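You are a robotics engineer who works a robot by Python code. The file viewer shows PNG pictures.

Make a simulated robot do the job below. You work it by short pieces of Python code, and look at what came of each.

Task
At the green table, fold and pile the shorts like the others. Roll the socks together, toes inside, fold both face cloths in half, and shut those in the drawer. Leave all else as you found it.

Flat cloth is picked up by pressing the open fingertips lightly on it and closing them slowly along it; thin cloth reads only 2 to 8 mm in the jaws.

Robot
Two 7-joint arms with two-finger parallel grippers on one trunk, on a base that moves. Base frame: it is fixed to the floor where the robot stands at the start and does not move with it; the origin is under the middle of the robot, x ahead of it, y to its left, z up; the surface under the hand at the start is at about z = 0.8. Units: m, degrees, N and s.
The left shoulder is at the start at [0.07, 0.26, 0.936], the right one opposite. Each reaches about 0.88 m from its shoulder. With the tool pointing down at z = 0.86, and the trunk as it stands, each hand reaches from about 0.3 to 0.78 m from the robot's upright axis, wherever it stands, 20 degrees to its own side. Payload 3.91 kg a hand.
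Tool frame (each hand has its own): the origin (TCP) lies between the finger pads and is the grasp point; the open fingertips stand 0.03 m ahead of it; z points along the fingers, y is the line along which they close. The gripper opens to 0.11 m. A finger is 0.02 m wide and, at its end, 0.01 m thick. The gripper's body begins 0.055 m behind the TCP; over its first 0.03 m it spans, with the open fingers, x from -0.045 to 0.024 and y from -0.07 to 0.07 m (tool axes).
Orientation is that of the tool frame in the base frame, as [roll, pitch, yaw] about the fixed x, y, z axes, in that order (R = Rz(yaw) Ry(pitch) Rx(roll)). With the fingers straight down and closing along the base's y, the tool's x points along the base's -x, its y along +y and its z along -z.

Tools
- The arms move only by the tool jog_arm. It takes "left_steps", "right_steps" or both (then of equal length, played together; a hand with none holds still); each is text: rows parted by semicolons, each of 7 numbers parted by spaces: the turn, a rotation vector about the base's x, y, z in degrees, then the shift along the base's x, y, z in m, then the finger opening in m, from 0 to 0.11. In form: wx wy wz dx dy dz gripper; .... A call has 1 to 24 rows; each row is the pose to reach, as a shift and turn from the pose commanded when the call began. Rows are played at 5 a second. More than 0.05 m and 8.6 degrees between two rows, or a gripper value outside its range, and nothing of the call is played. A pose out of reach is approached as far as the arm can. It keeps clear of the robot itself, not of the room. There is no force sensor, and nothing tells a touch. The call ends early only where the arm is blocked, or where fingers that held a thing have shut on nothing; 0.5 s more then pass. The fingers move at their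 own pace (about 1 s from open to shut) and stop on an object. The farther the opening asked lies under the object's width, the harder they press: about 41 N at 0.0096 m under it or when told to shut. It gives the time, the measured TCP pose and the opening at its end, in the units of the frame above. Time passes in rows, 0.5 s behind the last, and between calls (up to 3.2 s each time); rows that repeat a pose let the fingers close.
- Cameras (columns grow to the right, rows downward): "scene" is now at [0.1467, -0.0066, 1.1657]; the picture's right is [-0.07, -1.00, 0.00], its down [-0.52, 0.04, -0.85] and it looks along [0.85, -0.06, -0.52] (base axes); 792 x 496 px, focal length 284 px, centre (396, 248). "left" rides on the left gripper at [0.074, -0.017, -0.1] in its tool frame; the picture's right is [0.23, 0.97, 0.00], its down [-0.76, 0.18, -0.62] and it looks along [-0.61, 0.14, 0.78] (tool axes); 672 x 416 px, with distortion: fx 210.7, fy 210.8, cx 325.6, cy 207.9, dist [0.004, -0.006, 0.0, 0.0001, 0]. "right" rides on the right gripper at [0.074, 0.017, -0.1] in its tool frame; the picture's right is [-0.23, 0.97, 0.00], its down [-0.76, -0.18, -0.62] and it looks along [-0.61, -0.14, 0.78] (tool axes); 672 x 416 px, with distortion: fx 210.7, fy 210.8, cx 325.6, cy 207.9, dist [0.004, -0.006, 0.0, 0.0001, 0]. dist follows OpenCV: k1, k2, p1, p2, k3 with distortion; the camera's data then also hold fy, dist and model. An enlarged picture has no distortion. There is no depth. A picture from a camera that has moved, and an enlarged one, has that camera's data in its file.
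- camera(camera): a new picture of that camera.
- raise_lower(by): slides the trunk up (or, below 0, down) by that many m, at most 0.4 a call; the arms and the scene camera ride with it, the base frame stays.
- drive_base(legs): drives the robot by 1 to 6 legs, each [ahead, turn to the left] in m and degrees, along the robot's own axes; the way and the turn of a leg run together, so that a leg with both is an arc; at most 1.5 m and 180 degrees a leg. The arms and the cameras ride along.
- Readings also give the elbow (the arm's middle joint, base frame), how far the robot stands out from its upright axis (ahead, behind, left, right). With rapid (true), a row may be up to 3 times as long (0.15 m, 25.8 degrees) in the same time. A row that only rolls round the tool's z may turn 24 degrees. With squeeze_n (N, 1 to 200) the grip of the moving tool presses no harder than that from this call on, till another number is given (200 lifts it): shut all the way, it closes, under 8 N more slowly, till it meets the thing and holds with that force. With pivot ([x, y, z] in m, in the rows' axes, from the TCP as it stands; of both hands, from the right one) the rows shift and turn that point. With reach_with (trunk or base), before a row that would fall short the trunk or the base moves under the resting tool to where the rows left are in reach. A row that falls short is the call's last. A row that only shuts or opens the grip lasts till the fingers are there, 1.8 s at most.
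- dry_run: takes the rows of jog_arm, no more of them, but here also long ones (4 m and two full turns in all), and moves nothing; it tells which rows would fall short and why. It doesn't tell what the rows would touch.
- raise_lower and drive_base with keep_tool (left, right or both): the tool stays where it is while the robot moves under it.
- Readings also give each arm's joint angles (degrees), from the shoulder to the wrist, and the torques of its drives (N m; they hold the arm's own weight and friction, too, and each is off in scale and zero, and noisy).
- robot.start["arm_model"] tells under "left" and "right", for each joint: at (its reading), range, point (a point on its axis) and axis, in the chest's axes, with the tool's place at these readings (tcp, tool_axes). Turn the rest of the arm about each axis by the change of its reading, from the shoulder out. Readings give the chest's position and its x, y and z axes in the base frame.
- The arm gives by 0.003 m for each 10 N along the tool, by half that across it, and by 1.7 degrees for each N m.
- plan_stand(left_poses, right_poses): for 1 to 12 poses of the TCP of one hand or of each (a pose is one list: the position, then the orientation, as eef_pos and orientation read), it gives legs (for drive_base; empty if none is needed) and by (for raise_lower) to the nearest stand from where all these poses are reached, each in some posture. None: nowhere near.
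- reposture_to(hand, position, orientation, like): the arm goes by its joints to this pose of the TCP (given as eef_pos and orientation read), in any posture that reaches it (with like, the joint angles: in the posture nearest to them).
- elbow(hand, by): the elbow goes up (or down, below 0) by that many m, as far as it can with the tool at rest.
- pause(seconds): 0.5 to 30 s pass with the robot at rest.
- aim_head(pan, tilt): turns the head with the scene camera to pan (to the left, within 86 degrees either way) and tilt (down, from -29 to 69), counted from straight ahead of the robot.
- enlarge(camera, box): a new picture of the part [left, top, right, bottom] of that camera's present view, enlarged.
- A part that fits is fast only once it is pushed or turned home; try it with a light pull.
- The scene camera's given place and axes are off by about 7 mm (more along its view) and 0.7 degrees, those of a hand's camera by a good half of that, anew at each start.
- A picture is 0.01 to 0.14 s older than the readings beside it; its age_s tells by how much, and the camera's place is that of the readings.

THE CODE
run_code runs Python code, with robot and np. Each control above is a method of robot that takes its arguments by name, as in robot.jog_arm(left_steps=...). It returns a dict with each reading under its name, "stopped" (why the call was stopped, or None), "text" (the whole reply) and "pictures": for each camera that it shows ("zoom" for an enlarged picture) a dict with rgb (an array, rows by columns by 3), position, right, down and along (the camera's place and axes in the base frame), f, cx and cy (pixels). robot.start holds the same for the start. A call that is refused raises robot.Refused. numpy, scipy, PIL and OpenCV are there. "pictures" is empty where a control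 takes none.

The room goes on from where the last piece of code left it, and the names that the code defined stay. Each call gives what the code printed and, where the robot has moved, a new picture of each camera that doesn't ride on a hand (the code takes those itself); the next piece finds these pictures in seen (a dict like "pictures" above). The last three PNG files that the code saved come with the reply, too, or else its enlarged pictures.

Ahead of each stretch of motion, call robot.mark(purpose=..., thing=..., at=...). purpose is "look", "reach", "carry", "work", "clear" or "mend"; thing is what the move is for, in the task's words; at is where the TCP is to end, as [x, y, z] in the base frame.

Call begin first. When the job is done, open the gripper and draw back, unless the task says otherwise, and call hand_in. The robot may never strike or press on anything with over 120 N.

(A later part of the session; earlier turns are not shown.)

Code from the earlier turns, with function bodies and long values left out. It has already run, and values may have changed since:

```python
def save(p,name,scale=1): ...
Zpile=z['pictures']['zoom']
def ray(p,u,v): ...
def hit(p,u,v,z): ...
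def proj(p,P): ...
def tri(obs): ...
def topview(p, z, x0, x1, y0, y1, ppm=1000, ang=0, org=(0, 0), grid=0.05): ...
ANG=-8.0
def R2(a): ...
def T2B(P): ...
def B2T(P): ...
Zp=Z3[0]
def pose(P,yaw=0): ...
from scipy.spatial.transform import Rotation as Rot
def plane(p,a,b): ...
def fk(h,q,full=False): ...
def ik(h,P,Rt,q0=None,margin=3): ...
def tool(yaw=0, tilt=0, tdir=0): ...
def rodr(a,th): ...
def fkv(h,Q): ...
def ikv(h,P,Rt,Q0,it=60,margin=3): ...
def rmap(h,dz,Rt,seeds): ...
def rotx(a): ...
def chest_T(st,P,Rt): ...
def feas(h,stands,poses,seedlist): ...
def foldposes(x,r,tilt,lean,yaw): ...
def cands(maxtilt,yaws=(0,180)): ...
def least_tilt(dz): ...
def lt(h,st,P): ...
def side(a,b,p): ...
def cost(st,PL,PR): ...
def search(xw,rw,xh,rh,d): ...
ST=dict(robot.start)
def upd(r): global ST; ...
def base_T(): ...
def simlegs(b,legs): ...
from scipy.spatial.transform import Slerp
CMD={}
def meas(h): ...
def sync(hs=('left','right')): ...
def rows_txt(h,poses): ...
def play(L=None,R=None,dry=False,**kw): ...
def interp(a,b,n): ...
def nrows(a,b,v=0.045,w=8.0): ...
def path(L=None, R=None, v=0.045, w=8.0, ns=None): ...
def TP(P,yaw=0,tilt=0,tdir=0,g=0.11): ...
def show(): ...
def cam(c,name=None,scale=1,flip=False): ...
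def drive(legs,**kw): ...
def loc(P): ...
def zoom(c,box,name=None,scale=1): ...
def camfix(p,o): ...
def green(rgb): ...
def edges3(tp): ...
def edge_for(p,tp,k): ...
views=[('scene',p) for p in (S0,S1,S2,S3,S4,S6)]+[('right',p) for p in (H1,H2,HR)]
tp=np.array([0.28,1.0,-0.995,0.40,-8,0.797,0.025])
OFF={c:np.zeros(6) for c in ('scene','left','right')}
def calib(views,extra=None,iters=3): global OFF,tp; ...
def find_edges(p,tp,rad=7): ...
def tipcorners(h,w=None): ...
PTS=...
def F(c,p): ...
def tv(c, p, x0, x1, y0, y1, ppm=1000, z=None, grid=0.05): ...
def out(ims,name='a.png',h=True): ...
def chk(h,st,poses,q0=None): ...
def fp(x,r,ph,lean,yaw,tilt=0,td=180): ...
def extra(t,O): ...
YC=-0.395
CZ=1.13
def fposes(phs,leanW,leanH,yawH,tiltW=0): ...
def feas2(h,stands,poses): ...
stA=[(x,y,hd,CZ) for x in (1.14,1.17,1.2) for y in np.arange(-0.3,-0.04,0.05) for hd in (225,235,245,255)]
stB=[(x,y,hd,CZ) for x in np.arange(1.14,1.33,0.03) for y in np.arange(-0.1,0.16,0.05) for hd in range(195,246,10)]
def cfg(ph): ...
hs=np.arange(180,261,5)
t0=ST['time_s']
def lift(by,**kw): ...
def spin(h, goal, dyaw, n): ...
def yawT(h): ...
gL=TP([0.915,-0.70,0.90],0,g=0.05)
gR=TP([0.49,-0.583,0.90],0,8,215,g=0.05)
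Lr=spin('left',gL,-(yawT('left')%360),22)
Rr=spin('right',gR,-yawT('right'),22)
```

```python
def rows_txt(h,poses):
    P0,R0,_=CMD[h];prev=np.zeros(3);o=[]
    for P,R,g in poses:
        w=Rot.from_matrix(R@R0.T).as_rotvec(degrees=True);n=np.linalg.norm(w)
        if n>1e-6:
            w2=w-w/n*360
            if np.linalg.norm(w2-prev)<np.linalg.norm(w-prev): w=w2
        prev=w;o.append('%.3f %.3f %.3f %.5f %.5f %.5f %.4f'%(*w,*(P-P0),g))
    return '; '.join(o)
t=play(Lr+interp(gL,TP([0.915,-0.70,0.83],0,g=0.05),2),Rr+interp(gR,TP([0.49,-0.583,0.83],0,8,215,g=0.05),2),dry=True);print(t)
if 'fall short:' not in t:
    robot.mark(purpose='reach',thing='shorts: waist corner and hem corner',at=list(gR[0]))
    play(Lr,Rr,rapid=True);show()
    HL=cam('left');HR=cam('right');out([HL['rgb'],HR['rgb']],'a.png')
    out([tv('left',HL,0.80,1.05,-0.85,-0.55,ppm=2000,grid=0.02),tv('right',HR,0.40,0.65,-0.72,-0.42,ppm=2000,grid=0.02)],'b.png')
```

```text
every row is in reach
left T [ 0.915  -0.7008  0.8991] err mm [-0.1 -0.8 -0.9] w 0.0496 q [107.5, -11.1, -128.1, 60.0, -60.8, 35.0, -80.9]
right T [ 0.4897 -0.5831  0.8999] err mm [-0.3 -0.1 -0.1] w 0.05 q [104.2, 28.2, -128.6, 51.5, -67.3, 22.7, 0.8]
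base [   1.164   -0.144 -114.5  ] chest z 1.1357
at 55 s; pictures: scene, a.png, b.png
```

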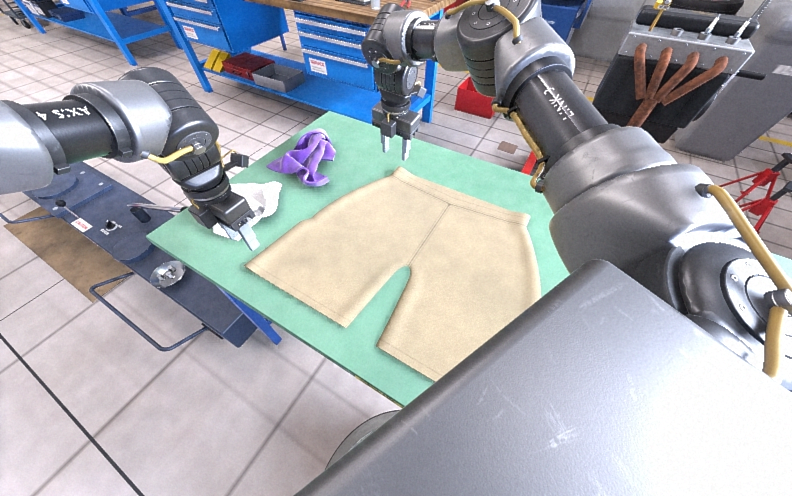

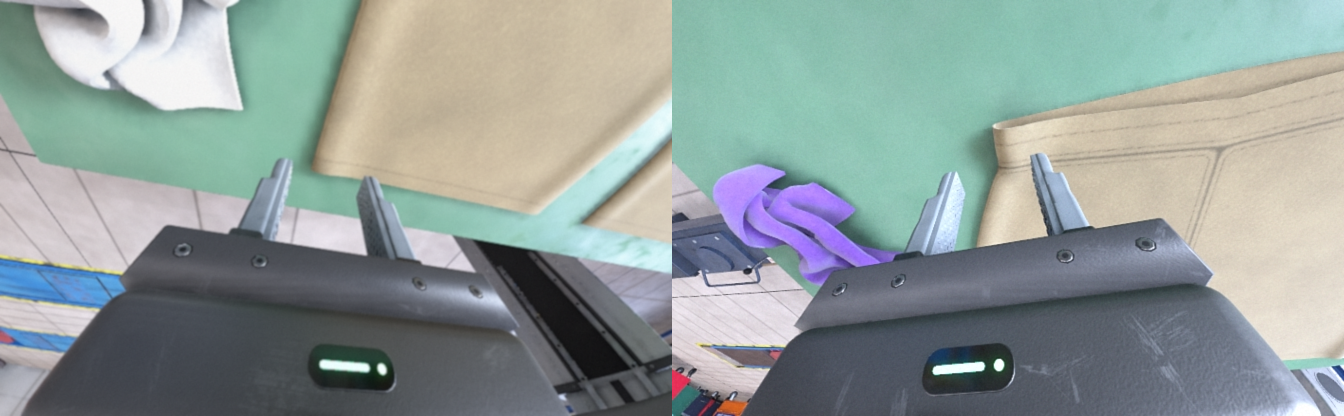

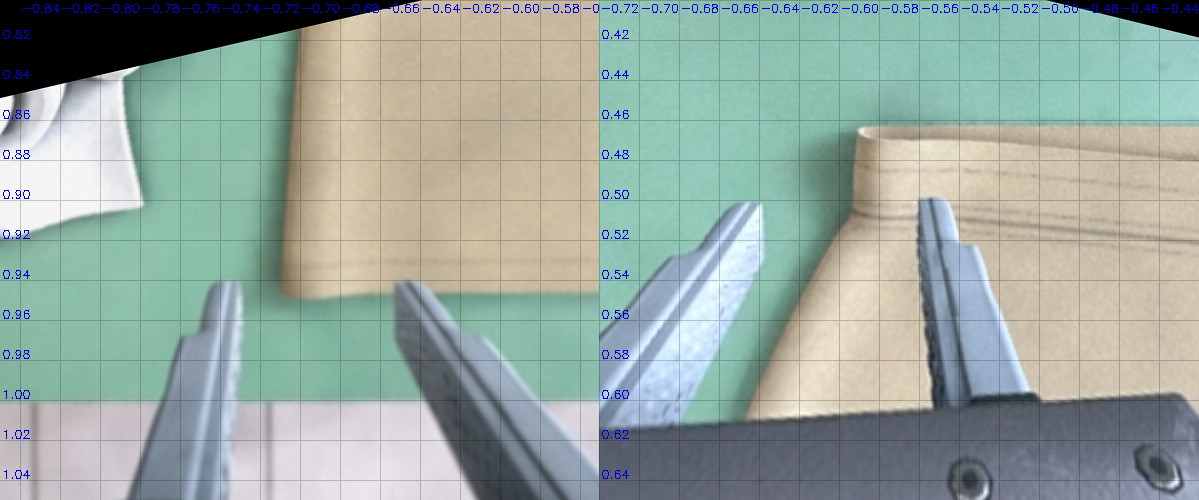

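```python
def TIP(P,Rt,g,low=True):
    # pose (base frame) with the middle of the fingertips over P (table frame); P[2] is the height of the lowest fingertip corner
    Rt=np.asarray(Rt);c=np.array(P,float)-Rt[:,2]*0.03
    if low: c[2]+=abs(Rt[2,0])*0.01+abs(Rt[2,1])*(g/2+0.01)
    return [T2B(c),R2(ANG)@Rt,g]
def tipz(h):
    P,R=meas(h);return (P[2]+R[2,2]*0.03-abs(R[2,0])*0.01-abs(R[2,1])*(ST[h+'_width']/2+0.01)).round(4)
def tq(): 
    for h in('left','right'): print('   ',h,'tipz',tipz(h),'dz mm',round((meas(h)[0][2]-CMD[h][0][2])*1000,1),'tq',ST[h+'_joint torques'])
RL=tool(0);RR=tool(0,10,180)
robot.mark(purpose='reach',thing='shorts: waist corner and hem corner',at=list(TIP([0.49,-0.588,0.802],RR,0.05)[0]))
tq()
play(**path([TIP([0.918,-0.695,z],RL,0.05) for z in (0.825,0.804)],[TIP([0.49,-0.588,z],RR,0.05) for z in (0.825,0.804)],v=[0.03,0.008]))
show();tq()
HL=cam('left');HR=cam('right');out([zoom('left',[200,90,460,250])['rgb'],zoom('right',[200,90,460,250])['rgb']],'a.png')
```

```text
left tipz 0.8691 dz mm -0.9 tq [26.53, 3.06, 3.26, -5.14, 0.23, -0.02, -0.18]
    right tipz 0.8664 dz mm -0.1 tq [22.18, -0.42, 4.1, -3.65, 0.0, 0.02, -0.02]
left T [ 0.9172 -0.6954  0.8338] err mm [-0.8 -0.3 -0.2] w 0.0496 q [99.9, -10.8, -127.2, 58.8, -60.0, 27.8, -81.4]
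right T [ 0.4944 -0.5879  0.8356] err mm [-0.8  0.2  0.3] w 0.05 q [95.6, 23.0, -127.7, 43.2, -67.6, 19.0, -0.5]
base [   1.164   -0.144 -114.5  ] chest z 1.1361
    left tipz 0.8038 dz mm -0.2 tq [26.67, 2.26, 3.82, -4.11, -0.02, 0.0, -0.1]
    right tipz 0.8042 dz mm 0.3 tq [22.11, 0.25, 3.1, -2.71, -0.1, 0.06, -0.07]
at 56 s; pictures: scene, a.png
```

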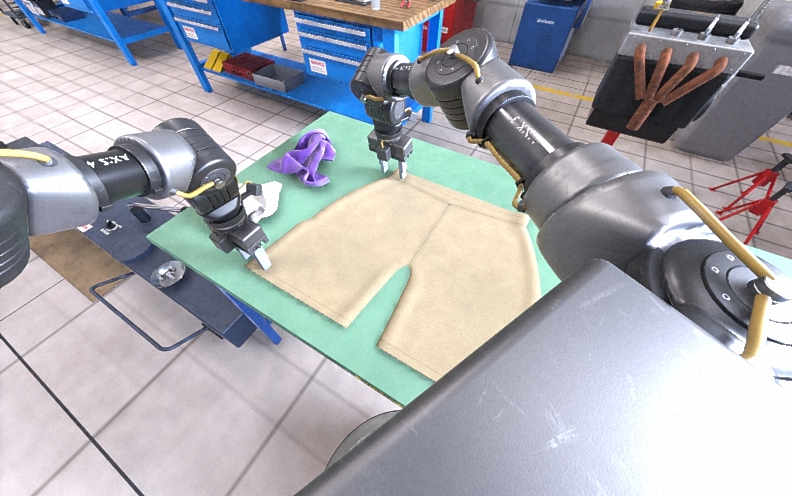

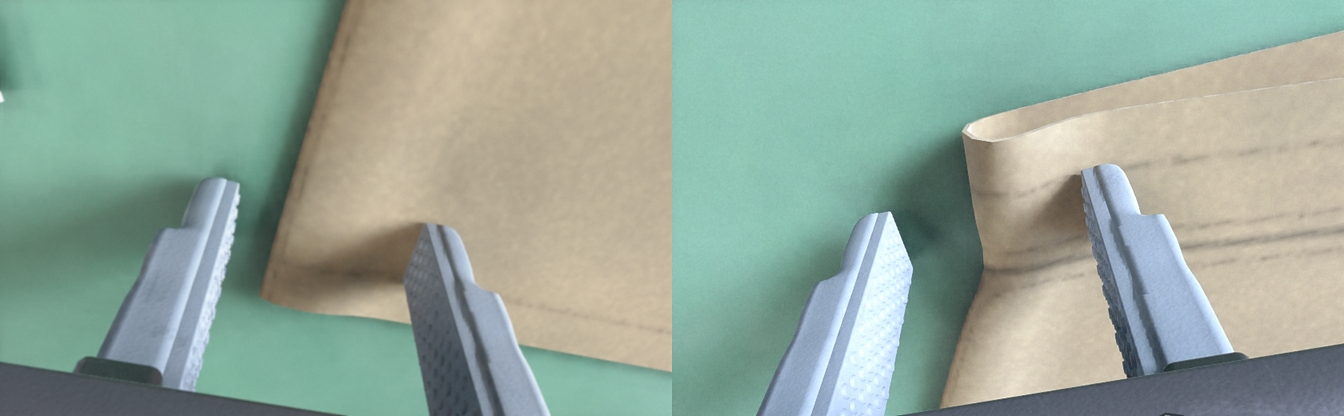

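```python
play([TIP([0.918,-0.695,0.8005],RL,0.05)],[TIP([0.49,-0.588,0.8005],RR,0.05)])
tq()
out([zoom('left',[200,90,460,250])['rgb'],zoom('right',[200,90,460,250])['rgb']],'a.png')
```

```text
left tipz 0.8024 dz mm 1.9 tq [24.16, 1.54, 3.11, -2.54, -0.14, 0.03, -0.14]
    right tipz 0.803 dz mm 2.5 tq [19.37, -0.5, 2.3, -2.36, -0.17, 0.54, -0.07]
at 57 s; pictures: scene, a.png
```

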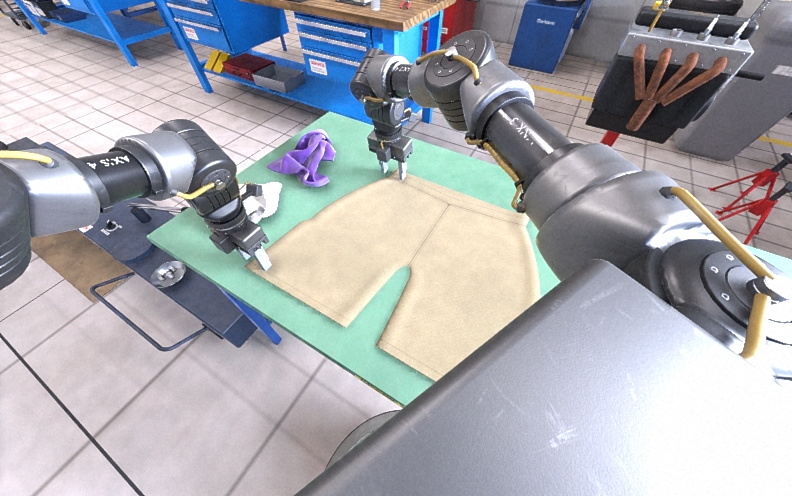

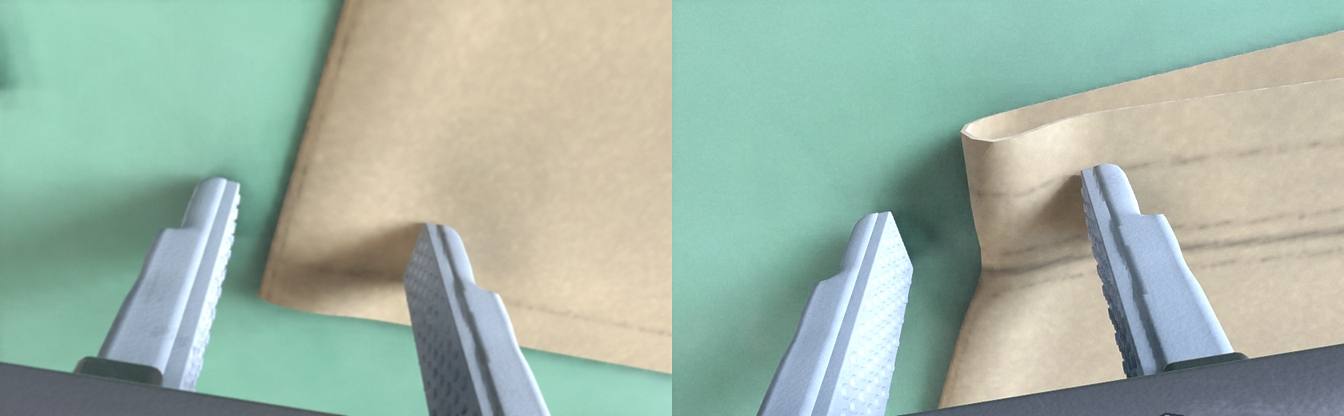

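```python
robot.mark(purpose='work',thing='shorts: pinch waist and hem corners',at=list(TIP([0.49,-0.576,0.801],RR,0.0)[0]))
gs=[0.044,0.038,0.032,0.026,0.020,0.014,0.0,0.0,0.0]
play([TIP([0.918,-0.695+(0.05-g)*0.25,0.801],RL,g) for g in gs],[TIP([0.49,-0.588+(0.05-g)*0.25,0.801],RR,g) for g in gs])
show();tq()
a=np.hstack([zoom('left',[200,90,460,250])['rgb'],zoom('right',[200,90,460,250])['rgb']]);out(a,'a.png')
```

```text
left T [ 0.9177 -0.6834  0.8328] err mm [-0.4 -0.9  1.8] w 0.0024 q [100.1, -10.2, -125.6, 62.0, -60.1, 25.7, -79.3]
right T [ 0.4959 -0.577   0.8347] err mm [ 0.5 -1.6  2.4] w 0.0041 q [96.3, 25.8, -126.1, 48.3, -67.8, 16.1, 1.0]
base [   1.164   -0.144 -114.5  ] chest z 1.136
    left tipz 0.8028 dz mm 1.8 tq [23.52, 1.36, 2.78, -2.98, -0.02, 0.12, -0.13]
    right tipz 0.8034 dz mm 2.4 tq [18.85, 1.91, 2.18, -2.75, -0.52, -0.02, -0.09]
at 59 s; pictures: scene, a.png
```

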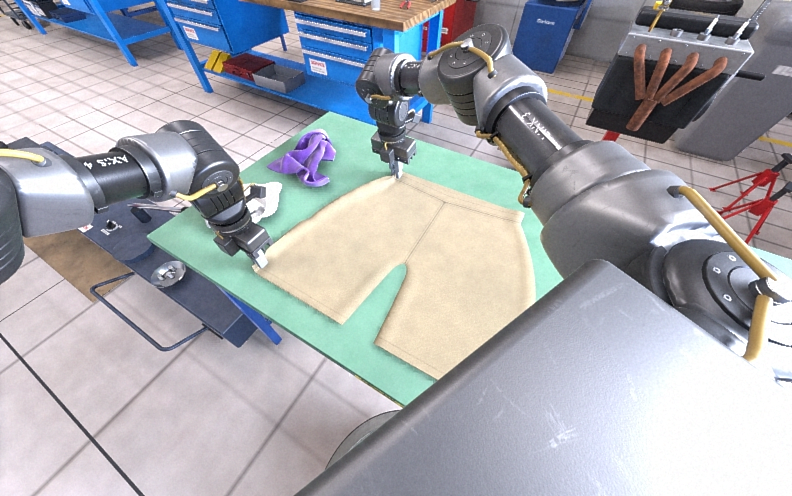

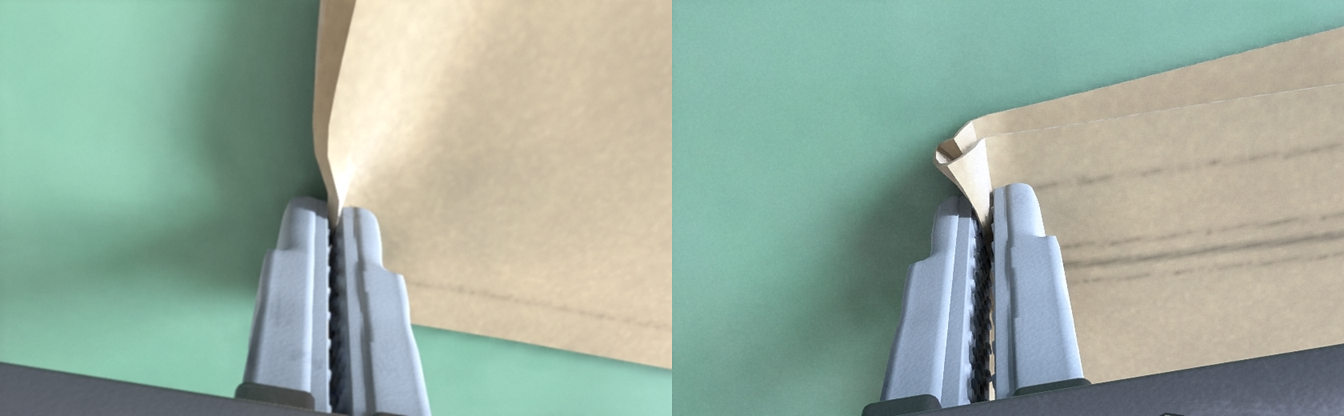

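```python
S=cam('scene');out(tv('scene',S,0.42,1.02,-0.78,-0.02,ppm=1300))
YC=-0.407
def arcP(x,r,ph,k=0.75,zend=0.012): 
    return [x,YC-r*np.cos(np.radians(ph)),0.803+k*r*np.sin(np.radians(ph))+zend*ph/180]
def tcpT(P,Rt): return (np.array(P)-Rt[:,2]*0.03,Rt)
b=base_T()
for s,t in ((-0.14,-18),(-0.18,-16),(-0.18,-22),(-0.22,-16),(-0.22,-22)):
    B=simlegs(b,[[s,t]])[0];st=(B[0],B[1],B[2],1.136);print(s,t,B)
    o=[]
    for ph in (85,100,115):
        W=[tcpT(arcP(0.49,0.17,ph),tool(0,tl,205)) for tl in (15,25)]
        H=[tcpT(arcP(0.918,0.276,ph),rotx(-l)@tool(0)) for l in (0,10)]
        o.append((ph,feas('right',[st],W,[ST['right_joint angles']]).round(3)[0].tolist(),feas('left',[st],H,[ST['left_joint angles']]).round(3)[0].tolist()))
    print('  ',o)
    for ph in (150,180):
        W=[tcpT(arcP(0.49,0.165,ph),rotx(-l)@tool(0,12,180)) for l in (0,15,30)]
        H=[tcpT(arcP(0.918,0.27,ph),rotx(-l)@tool(0)) for l in (-15,0,15,30)]
        print('  ',ph,feas('right',[st],W,[ST['right_joint angles']]).round(3),feas('left',[st],H,[ST['left_joint angles']]).round(3))
st=(*b,1.136)
for ph in (85,100,115):
    W=[tcpT(arcP(0.49,0.17,ph),tool(0,tl,205)) for tl in (15,25)]
    H=[tcpT(arcP(0.918,0.276,ph),rotx(-l)@tool(0)) for l in (0,10)]
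    print('A',ph,feas('right',[st],W,[ST['right_joint angles']]).round(3),feas('left',[st],H,[ST['left_joint angles']]).round(3))
```

```text
-0.14 -18 [ 1.241e+00 -2.700e-02 -1.325e+02]
   [(85, [0.033, 0.0], [0.0, 0.0]), (100, [0.0, 0.0], [0.0, 0.0]), (115, [0.0, 0.0], [0.0, 0.0])]
   150 [[0. 0. 0.]] [[0.    0.013 0.072 0.133]]
   180 [[0. 0. 0.]] [[0.    0.047 0.108 0.171]]
-0.18 -16 [ 1.260e+00  8.000e-03 -1.305e+02]
   [(85, [0.067, 0.019], [0.0, 0.0]), (100, [0.032, 0.0], [0.0, 0.0]), (115, [0.0, 0.0], [0.0, 0.0])]
   150 [[0. 0. 0.]] [[0.    0.009 0.064 0.122]]
   180 [[0. 0. 0.]] [[0.    0.039 0.097 0.158]]
-0.18 -22 [ 1.268e+00  2.000e-03 -1.365e+02]
   [(85, [0.098, 0.05], [0.0, 0.0]), (100, [0.062, 0.01], [0.0, 0.0]), (115, [0.029, 0.0], [0.0, 0.0])]
   150 [[0.002 0.    0.   ]] [[0.    0.    0.041 0.102]]
   180 [[0. 0. 0.]] [[0.    0.015 0.076 0.138]]
-0.22 -16 [ 1.282e+00  4.100e-02 -1.305e+02]
   [(85, [0.11, 0.063], [0.0, 0.0]), (100, [0.074, 0.027], [0.0, 0.0]), (115, [0.04, 0.0], [0.0, 0.0])]
   150 [[0.011 0.    0.   ]] [[0.    0.002 0.052 0.108]]
   180 [[0. 0. 0.]] [[0.    0.028 0.082 0.14 ]]
-0.22 -22 [ 1.291e+00  3.400e-02 -1.365e+02]
   [(85, [0.143, 0.093], [0.0, 0.0]), (100, [0.105, 0.057], [0.0, 0.0]), (115, [0.07, 0.022], [0.0, 0.0])]
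   150 [[0.046 0.    0.   ]] [[0.    0.    0.03  0.088]]
   180 [[0.031 0.    0.   ]] [[0.    0.003 0.061 0.121]]
A 85 [[0. 0.]] [[0. 0.]]
A 100 [[0. 0.]] [[0.    0.028]]
A 115 [[0. 0.]] [[0.039 0.071]]
at 59 s; pictures: a.png
```

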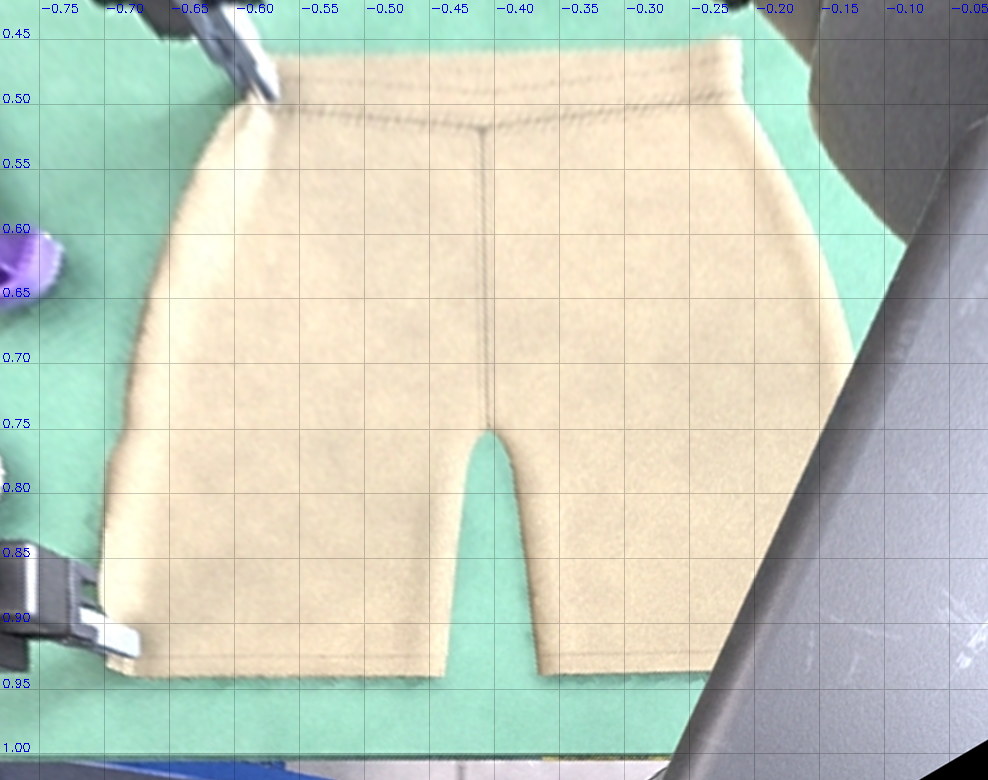

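```python
def slerp(Ra,Rb,t): return Slerp([0,1],Rot.from_matrix([Ra,Rb]))(t).as_matrix()
RRm=tool(0,25,205)
phs=np.linspace(0,100,15)[1:]
Lr=[TIP(arcP(0.918,0.276,p,0.78),RL,0,False) for p in phs]
Rr=[TIP(arcP(0.49,0.17,p,0.8),slerp(RR,RRm,p/100),0,False) for p in phs]
t=play(Lr,Rr,dry=True);print(t)
assert 'fall short:' not in t
robot.mark(purpose='work',thing='shorts: fold leg onto leg',at=list(Rr[-1][0]))
play(Lr,Rr);show()
out([cam('left')['rgb'],cam('right')['rgb']],'a.png')
```

```text
every row is in reach
left T [ 0.9168 -0.3588  1.0506] err mm [-1.2  0.4 -1.1] w 0.0024 q [125.1, -19.8, -83.9, 99.9, -76.5, 30.8, -29.9]
right T [ 0.4999 -0.3711  0.9707] err mm [-1.4  1.2 -0.1] w 0.0041 q [129.2, 64.8, -126.1, 116.5, -82.1, -10.7, 22.6]
base [   1.164   -0.144 -114.5  ] chest z 1.1358
at 63 s; pictures: scene, a.png
```

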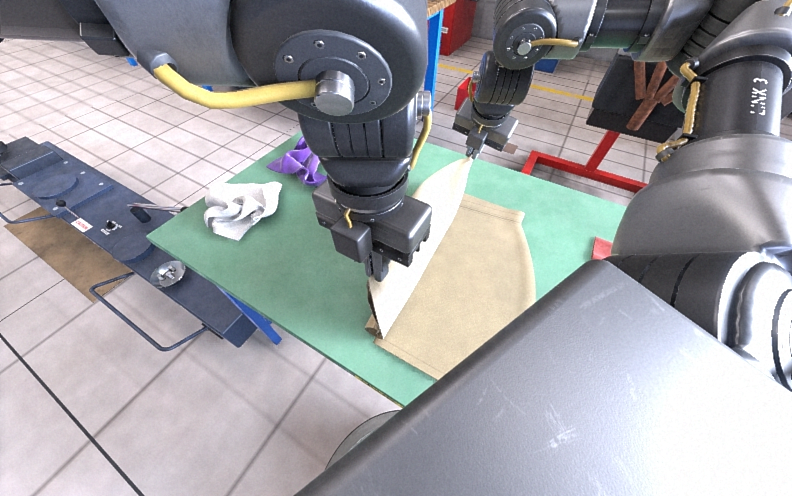

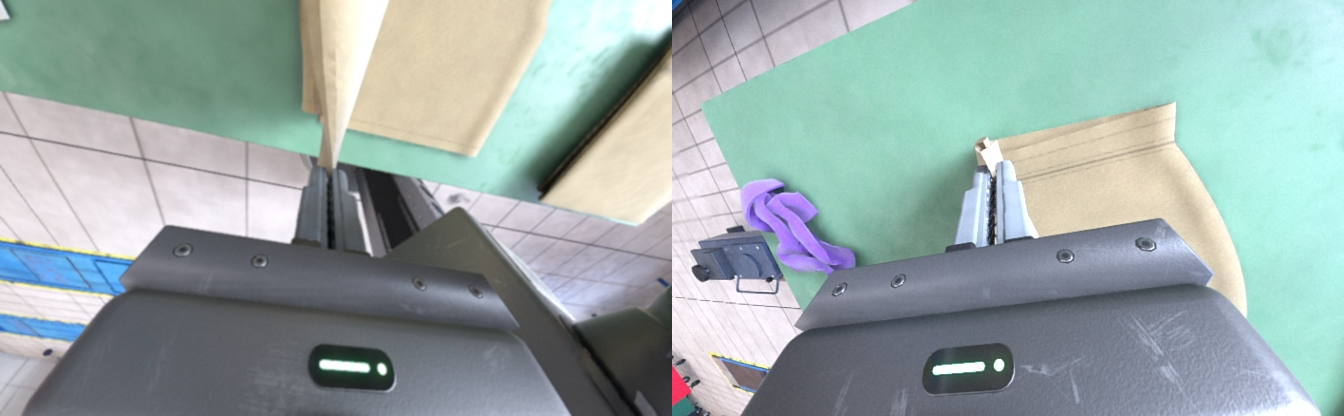

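```python
HL=cam('left');b=base_T()
for z in (0.85,0.9,0.95,1.0): print('chest corner',loc(hit(F('left',HL),460,208,z)).round(3))
robot.mark(purpose='work',thing='shorts: fold leg onto leg',at=list(CMD['right'][0]))
r=drive([[-0.145,-23]],keep_tool='both');show()
HL=cam('left');HR=cam('right')
out([tv('left',HL,0.75,1.02,-0.5,-0.02,ppm=1500,grid=0.02),tv('right',HR,0.40,0.67,-0.5,-0.1,ppm=1500,grid=0.02)],'b.png')
```

```text
chest corner [ 0.006 -0.157  0.85 ]
chest corner [ 0.063 -0.164  0.9  ]
chest corner [ 0.119 -0.17   0.95 ]
chest corner [ 0.176 -0.176  1.   ]
left T [ 0.9158 -0.3564  1.051 ] err mm [0. 0. 0.] w 0.0024 q [120.4, 3.7, -97.0, 96.7, -81.1, 29.5, -38.8]
right T [ 0.4996 -0.3667  0.9704] err mm [0. 0. 0.] w 0.0041 q [104.7, 4.6, -128.9, 35.5, -62.2, 19.2, -9.4]
base [ 1.252e+00 -2.900e-02 -1.378e+02] chest z 1.1354
at 69 s; pictures: scene, b.png
```

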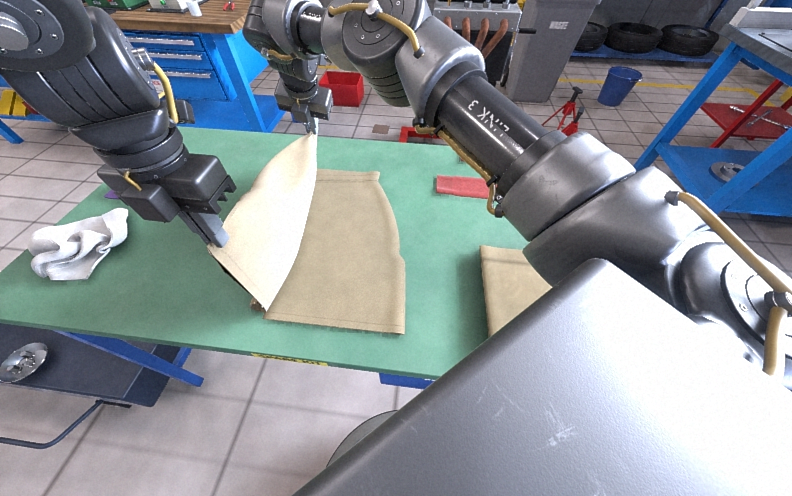

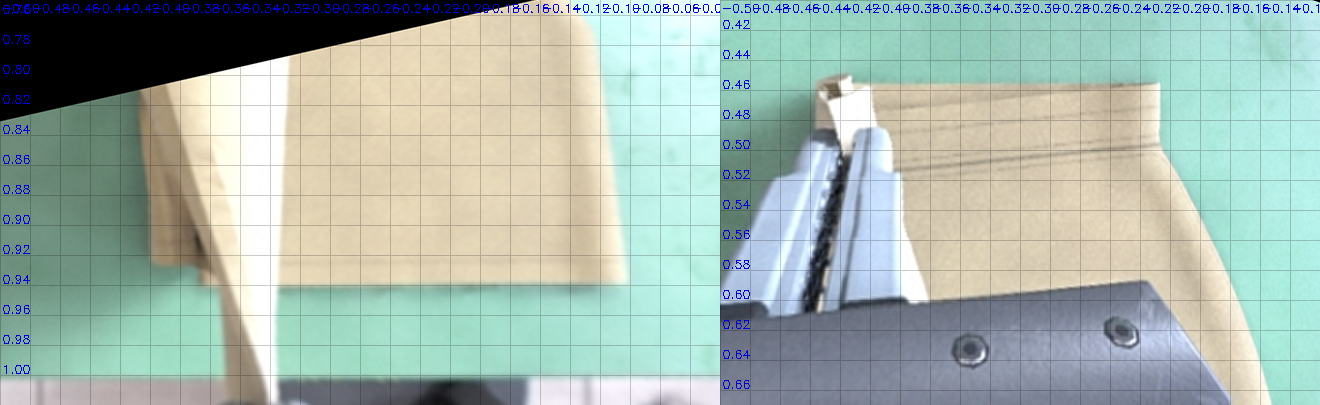

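```python
phs=np.linspace(100,180,13)[1:]
for lean in (0,-6,-12,-18):
    RLe=rotx(-lean)@tool(0);RRe=rotx(-25)@tool(0,12,180)
    Lr=[TIP(arcP(0.918-0.003*(p-100)/80,0.276+0.004*(p-100)/80,p,0.78),slerp(RL,RLe,min(1,(p-100)/60)),0,False) for p in phs]
    Rr=[TIP(arcP(0.49-0.007*(p-100)/80,0.17-0.006*(p-100)/80,p,0.8,0.016),slerp(RRm,RRe,(p-100)/80),0,False) for p in phs]
    t=play(Lr,Rr,dry=True);print(lean,t)
    if 'fall short:' not in t: break
assert 'fall short:' not in t
robot.mark(purpose='work',thing='shorts: fold leg onto leg',at=list(Rr[-1][0]))
play(Lr,Rr);show()
HL=cam('left');HR=cam('right');out([HL['rgb'],HR['rgb']],'a.png')
```

```text
0 left hand would fall short: row 10, 11, 12 (row 10: joint 2, 5 at its end (1 is at the shoulder); short by 0.008 m and 0.0 degrees; no clear posture reaches the last pose from here; it does with the base -0.1 m ahead and 0.0 to the left; it does with the tool turned by [2.0, 15.0, 0.0] degrees about the base axes; with reach_with the robot looks for a place from which the rows are in reach)
-6 every row is in reach
left T [ 0.9141 -0.1312  0.8449] err mm [-1.  -0.9  0.1] w 0.0024 q [102.1, -23.4, -107.4, 98.0, -60.5, 8.9, -9.7]
right T [ 0.489  -0.2315  0.8456] err mm [-0.4 -0.9  0. ] w 0.0041 q [95.9, 40.1, -116.0, 72.8, -43.1, 4.0, -8.1]
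base [ 1.252e+00 -2.900e-02 -1.378e+02] chest z 1.1362
at 73 s; pictures: scene, a.png
```

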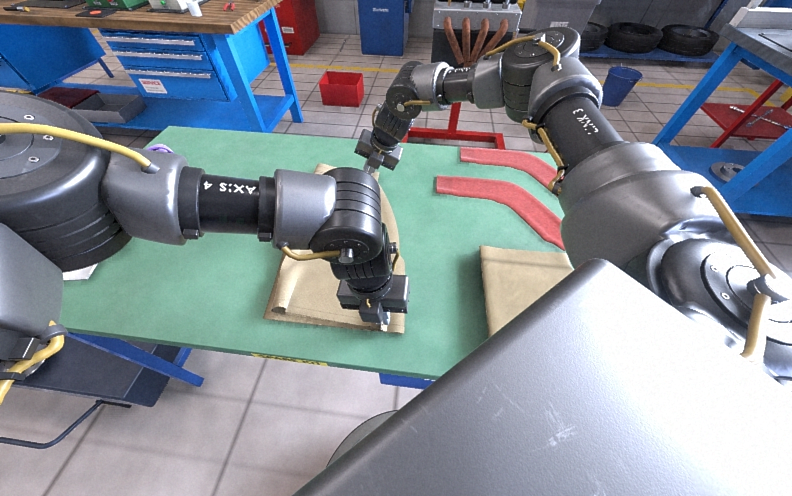

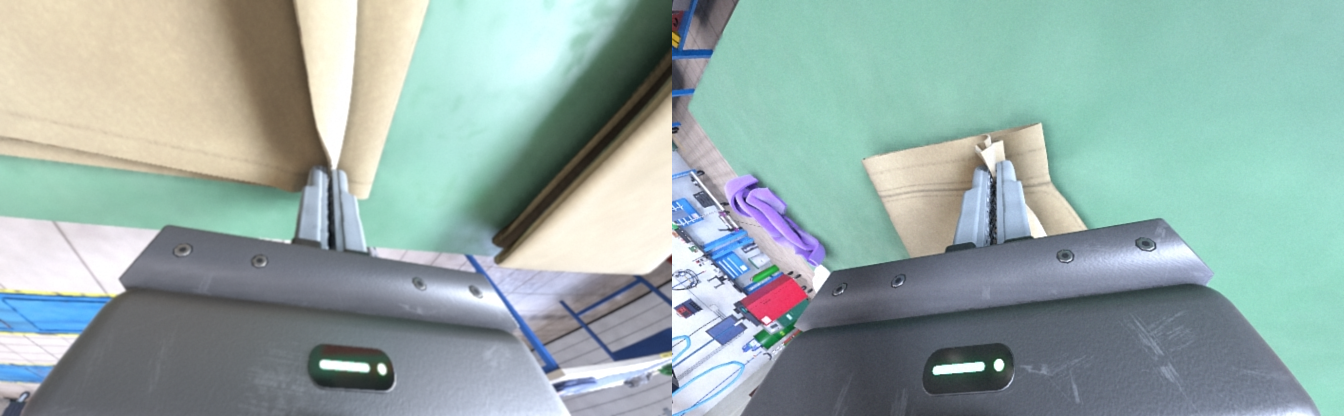

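```python
S=cam('scene')
out([tv('left',HL,0.75,1.02,-0.5,-0.02,ppm=1500,grid=0.02,z=0.808),tv('right',HR,0.40,0.67,-0.5,-0.1,ppm=1500,grid=0.02,z=0.808)],'b.png')
zoom('scene',[240,230,440,355],'a.png',1.5)
```

```text
at 73 s; pictures: b.png, a.png
```

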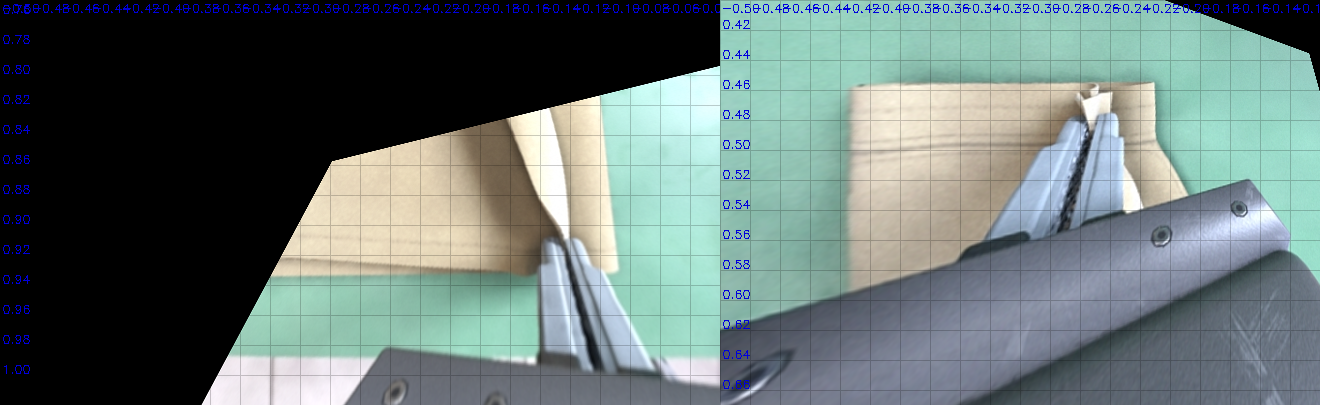

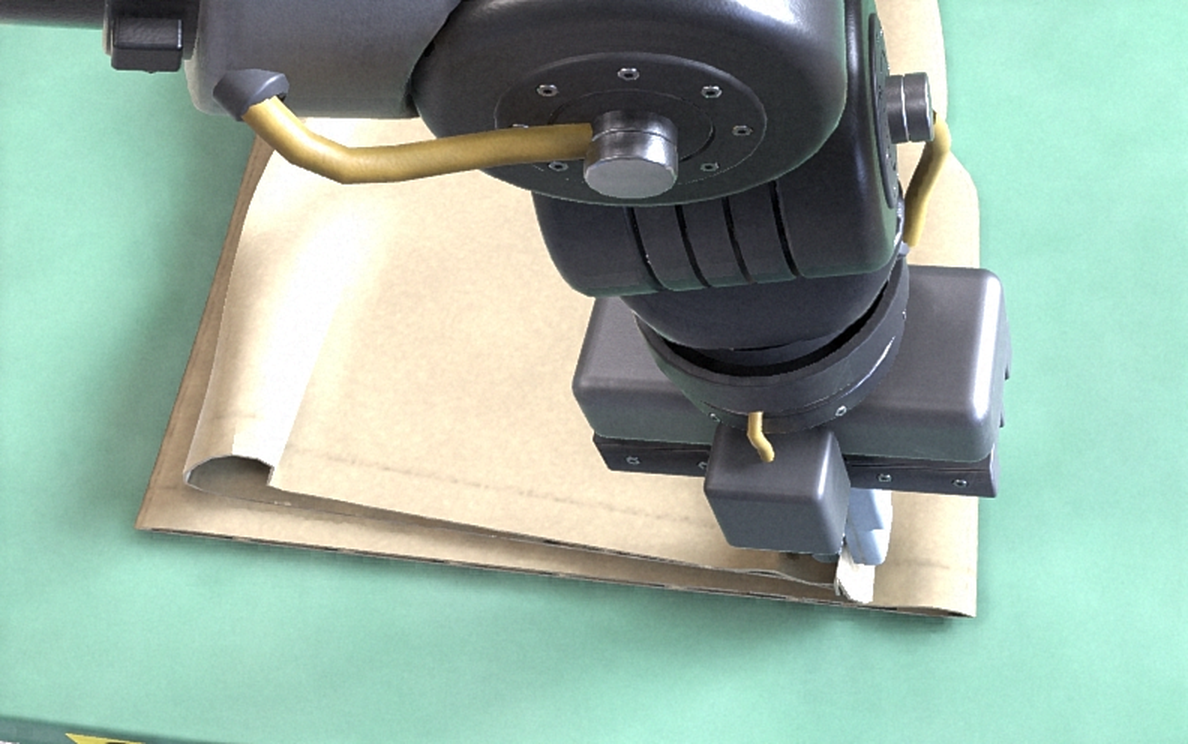

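```python
def rel(h,d,g=None,R=None):
    P,R0,g0=CMD[h];return [P+T2B(d),R0 if R is None else R,g0 if g is None else g]
robot.mark(purpose='clear',thing='shorts',at=list(T2B([0.75,-0.15,0.98])))
Lw=[rel('left',[0,0.008,0.002],0.02),rel('left',[0,0.02,0.004],0.04),rel('left',[0,0.045,0.018],0.04),rel('left',[0,0.055,0.07],0.04)]
Rw=[rel('right',[0,0.008,0.004],0.02),rel('right',[0,0.022,0.01],0.04),rel('right',[0,0.045,0.025],0.04),rel('right',[0,0.06,0.08],0.04)]
for k in (0,10,20):
    Lw2=[[p,Rot.from_rotvec(T2B([1,0,0])*np.radians(k*f)).as_matrix()@R,g] for (p,R,g),f in zip(Lw,(0.2,0.5,0.9,1))]
    a=path(Lw2,Rw,ns=[2,2,2,2]);t=play(**a,dry=True);print(k,t)
    if 'fall short:' not in t: break
assert 'fall short:' not in t
play(**a);show()
HL=cam('left');HR=cam('right');out([HL['rgb'],HR['rgb']],'a.png')
```

```text
0 left hand would fall short: row 5, 6, 7, 8 (row 5: joint 2, 5 at its end (1 is at the shoulder); short by 0.016 m and 0.0 degrees; no clear posture reaches the last pose from here; it does with the tool turned by [12.0, 9.0, 1.0] degrees about the base axes; with reach_with the robot looks for a place from which the rows are in reach)
10 every row is in reach
left T [ 0.9145 -0.0754  0.9154] err mm [-0.5 -0.2  0.6] w 0.0399 q [105.2, -22.3, -96.4, 98.9, -59.7, 14.2, -6.3]
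right T [ 0.4892 -0.1713  0.9255] err mm [-0.1 -0.7 -0.1] w 0.0401 q [107.4, 49.4, -116.9, 83.4, -50.8, 6.1, -8.0]
base [ 1.252e+00 -2.900e-02 -1.378e+02] chest z 1.1353
at 75 s; pictures: scene, a.png
```

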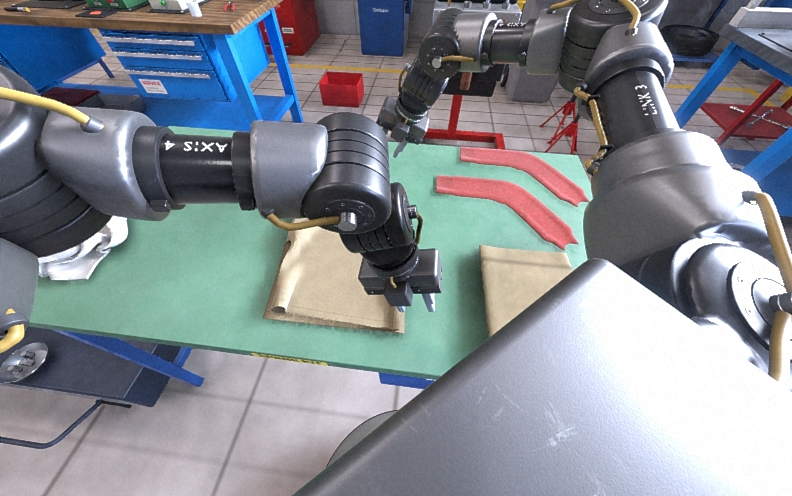

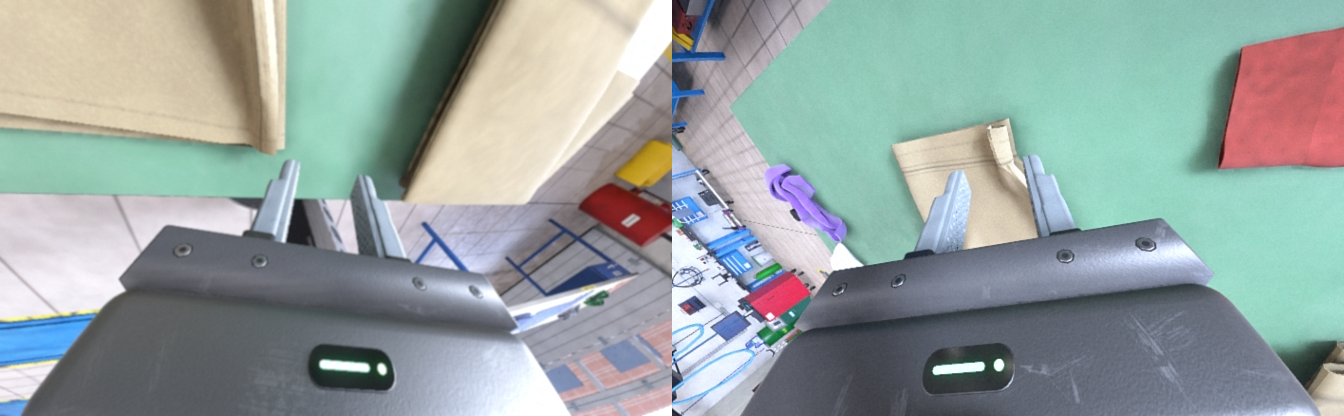

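```python
k=1.5
for name,o in {'top waist L':[(Zpile,257,321),(Zp,506/k,664/k)],'top waist R':[(Zpile,657,343),(Zp,880/k,668/k)],
  'top far R':[(Zpile,674,113),(Zp,879/k,329/k)],'top far L':[(Zpile,252,103),(Zp,428/k,329/k)],
  'hem up tip':[(Zpile,112,254),(Zp,342/k,575/k)],'hem up tip2':[(Zpile,89,248),(Zp,314/k,562/k)],'low waist R':[(Zpile,630,390),(Zp,859/k,712/k)]}.items():
    X,res=tri([(F('scene',p),u,v) for p,u,v in o]); print(name,B2T(X).round(3),res)
robot.mark(purpose='reach',thing='shorts: crosswise fold line',at=list(T2B([0.735,-0.14,0.97])))
drive([[0.02,-17]]);show()
gL=TP([0.735,-0.39,0.97],90,g=0.055);gR=TP([0.735,-0.14,0.97],-90,g=0.055)
a=path([gL],[gR]);t=play(**a,dry=True);print(t)
assert 'fall short:' not in t
play(**a);upd(robot.aim_head(pan=0,tilt=45));show()
HL=cam('left');HR=cam('right');out([HL['rgb'],HR['rgb']],'a.png')
```

```text
top waist L [0.71  0.258 0.826] [0.0002 0.0002]
top waist R [0.712 0.066 0.821] [0.0001 0.0001]
top far R [0.975 0.075 0.83 ] [0.0004 0.0004]
top far L [0.977 0.347 0.827] [0. 0.]
hem up tip [0.775 0.357 0.824] [0.0004 0.0004]
hem up tip2 [0.79  0.376 0.819] [0.0005 0.0005]
low waist R [0.697 0.077 0.804] [0.0003 0.0003]
left T [0.8989 0.0124 0.9151] err mm [0. 0. 0.] w 0.0399 q [105.1, -22.3, -96.4, 98.9, -59.7, 14.2, -6.4]
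right T [0.4636 0.0441 0.9255] err mm [0. 0. 0.] w 0.0401 q [107.4, 49.4, -116.8, 83.2, -50.9, 6.2, -8.1]
base [ 1.237e+00 -3.800e-02 -1.549e+02] chest z 1.1354
every row is in reach
left T [ 0.7352 -0.3898  0.97  ] err mm [0.2 0.2 0. ] w 0.0559 q [114.7, 5.4, -119.8, 75.0, -69.9, 30.6, 43.4]
right T [ 0.7347 -0.14    0.97  ] err mm [-0.3  0.   0. ] w 0.0553 q [117.3, 16.1, -111.1, 106.4, -70.2, 21.3, 114.4]
base [ 1.237e+00 -3.800e-02 -1.549e+02] chest z 1.1345
at 82 s; pictures: scene, a.png
```

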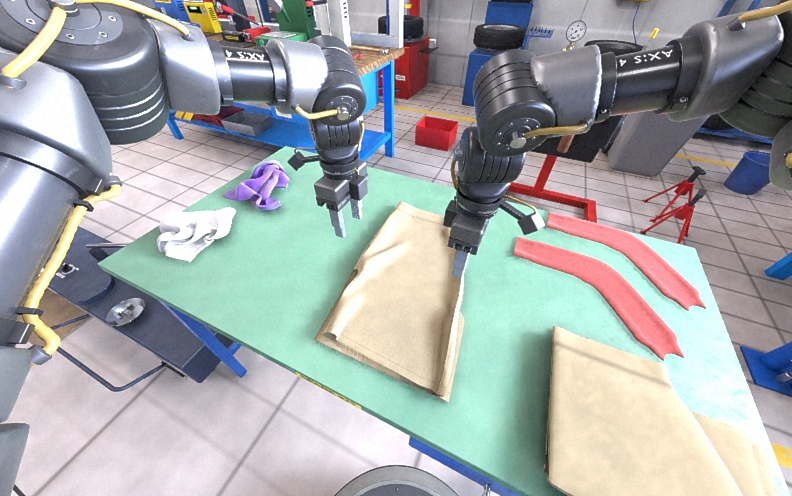

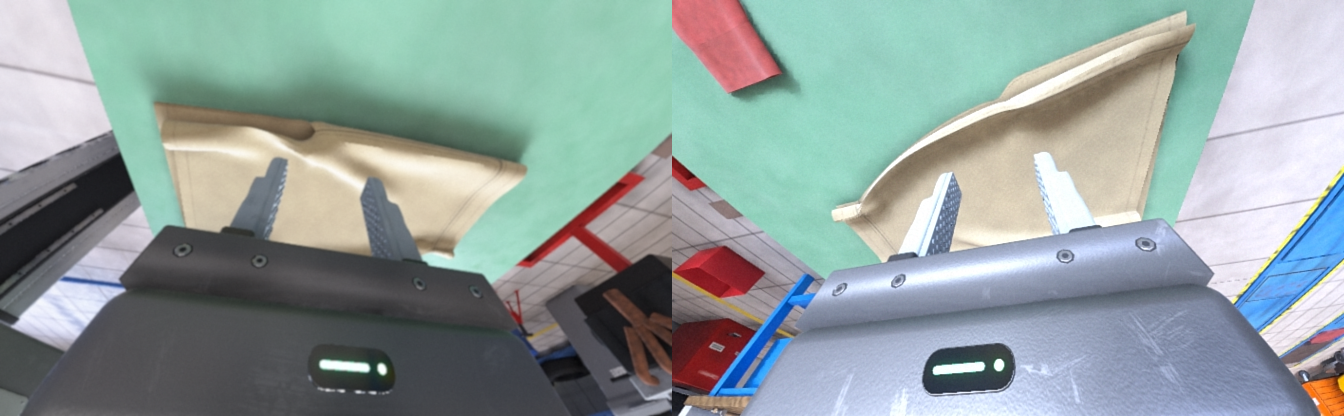

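```python
S=cam('scene')
zoom('scene',[230,190,570,405],'a.png',1.8)
ZL=zoom('left',[130,40,550,300]);ZR=zoom('right',[130,0,550,260])
out([tv('left',ZL,0.43,0.98,-0.46,-0.04,ppm=1300,z=0.806),tv('right',ZR,0.43,0.98,-0.46,-0.04,ppm=1300,z=0.806),tv('scene',S,0.43,0.98,-0.46,-0.04,ppm=1300,z=0.806)],'b.png')
```

```text
at 82 s; pictures: a.png, b.png
```

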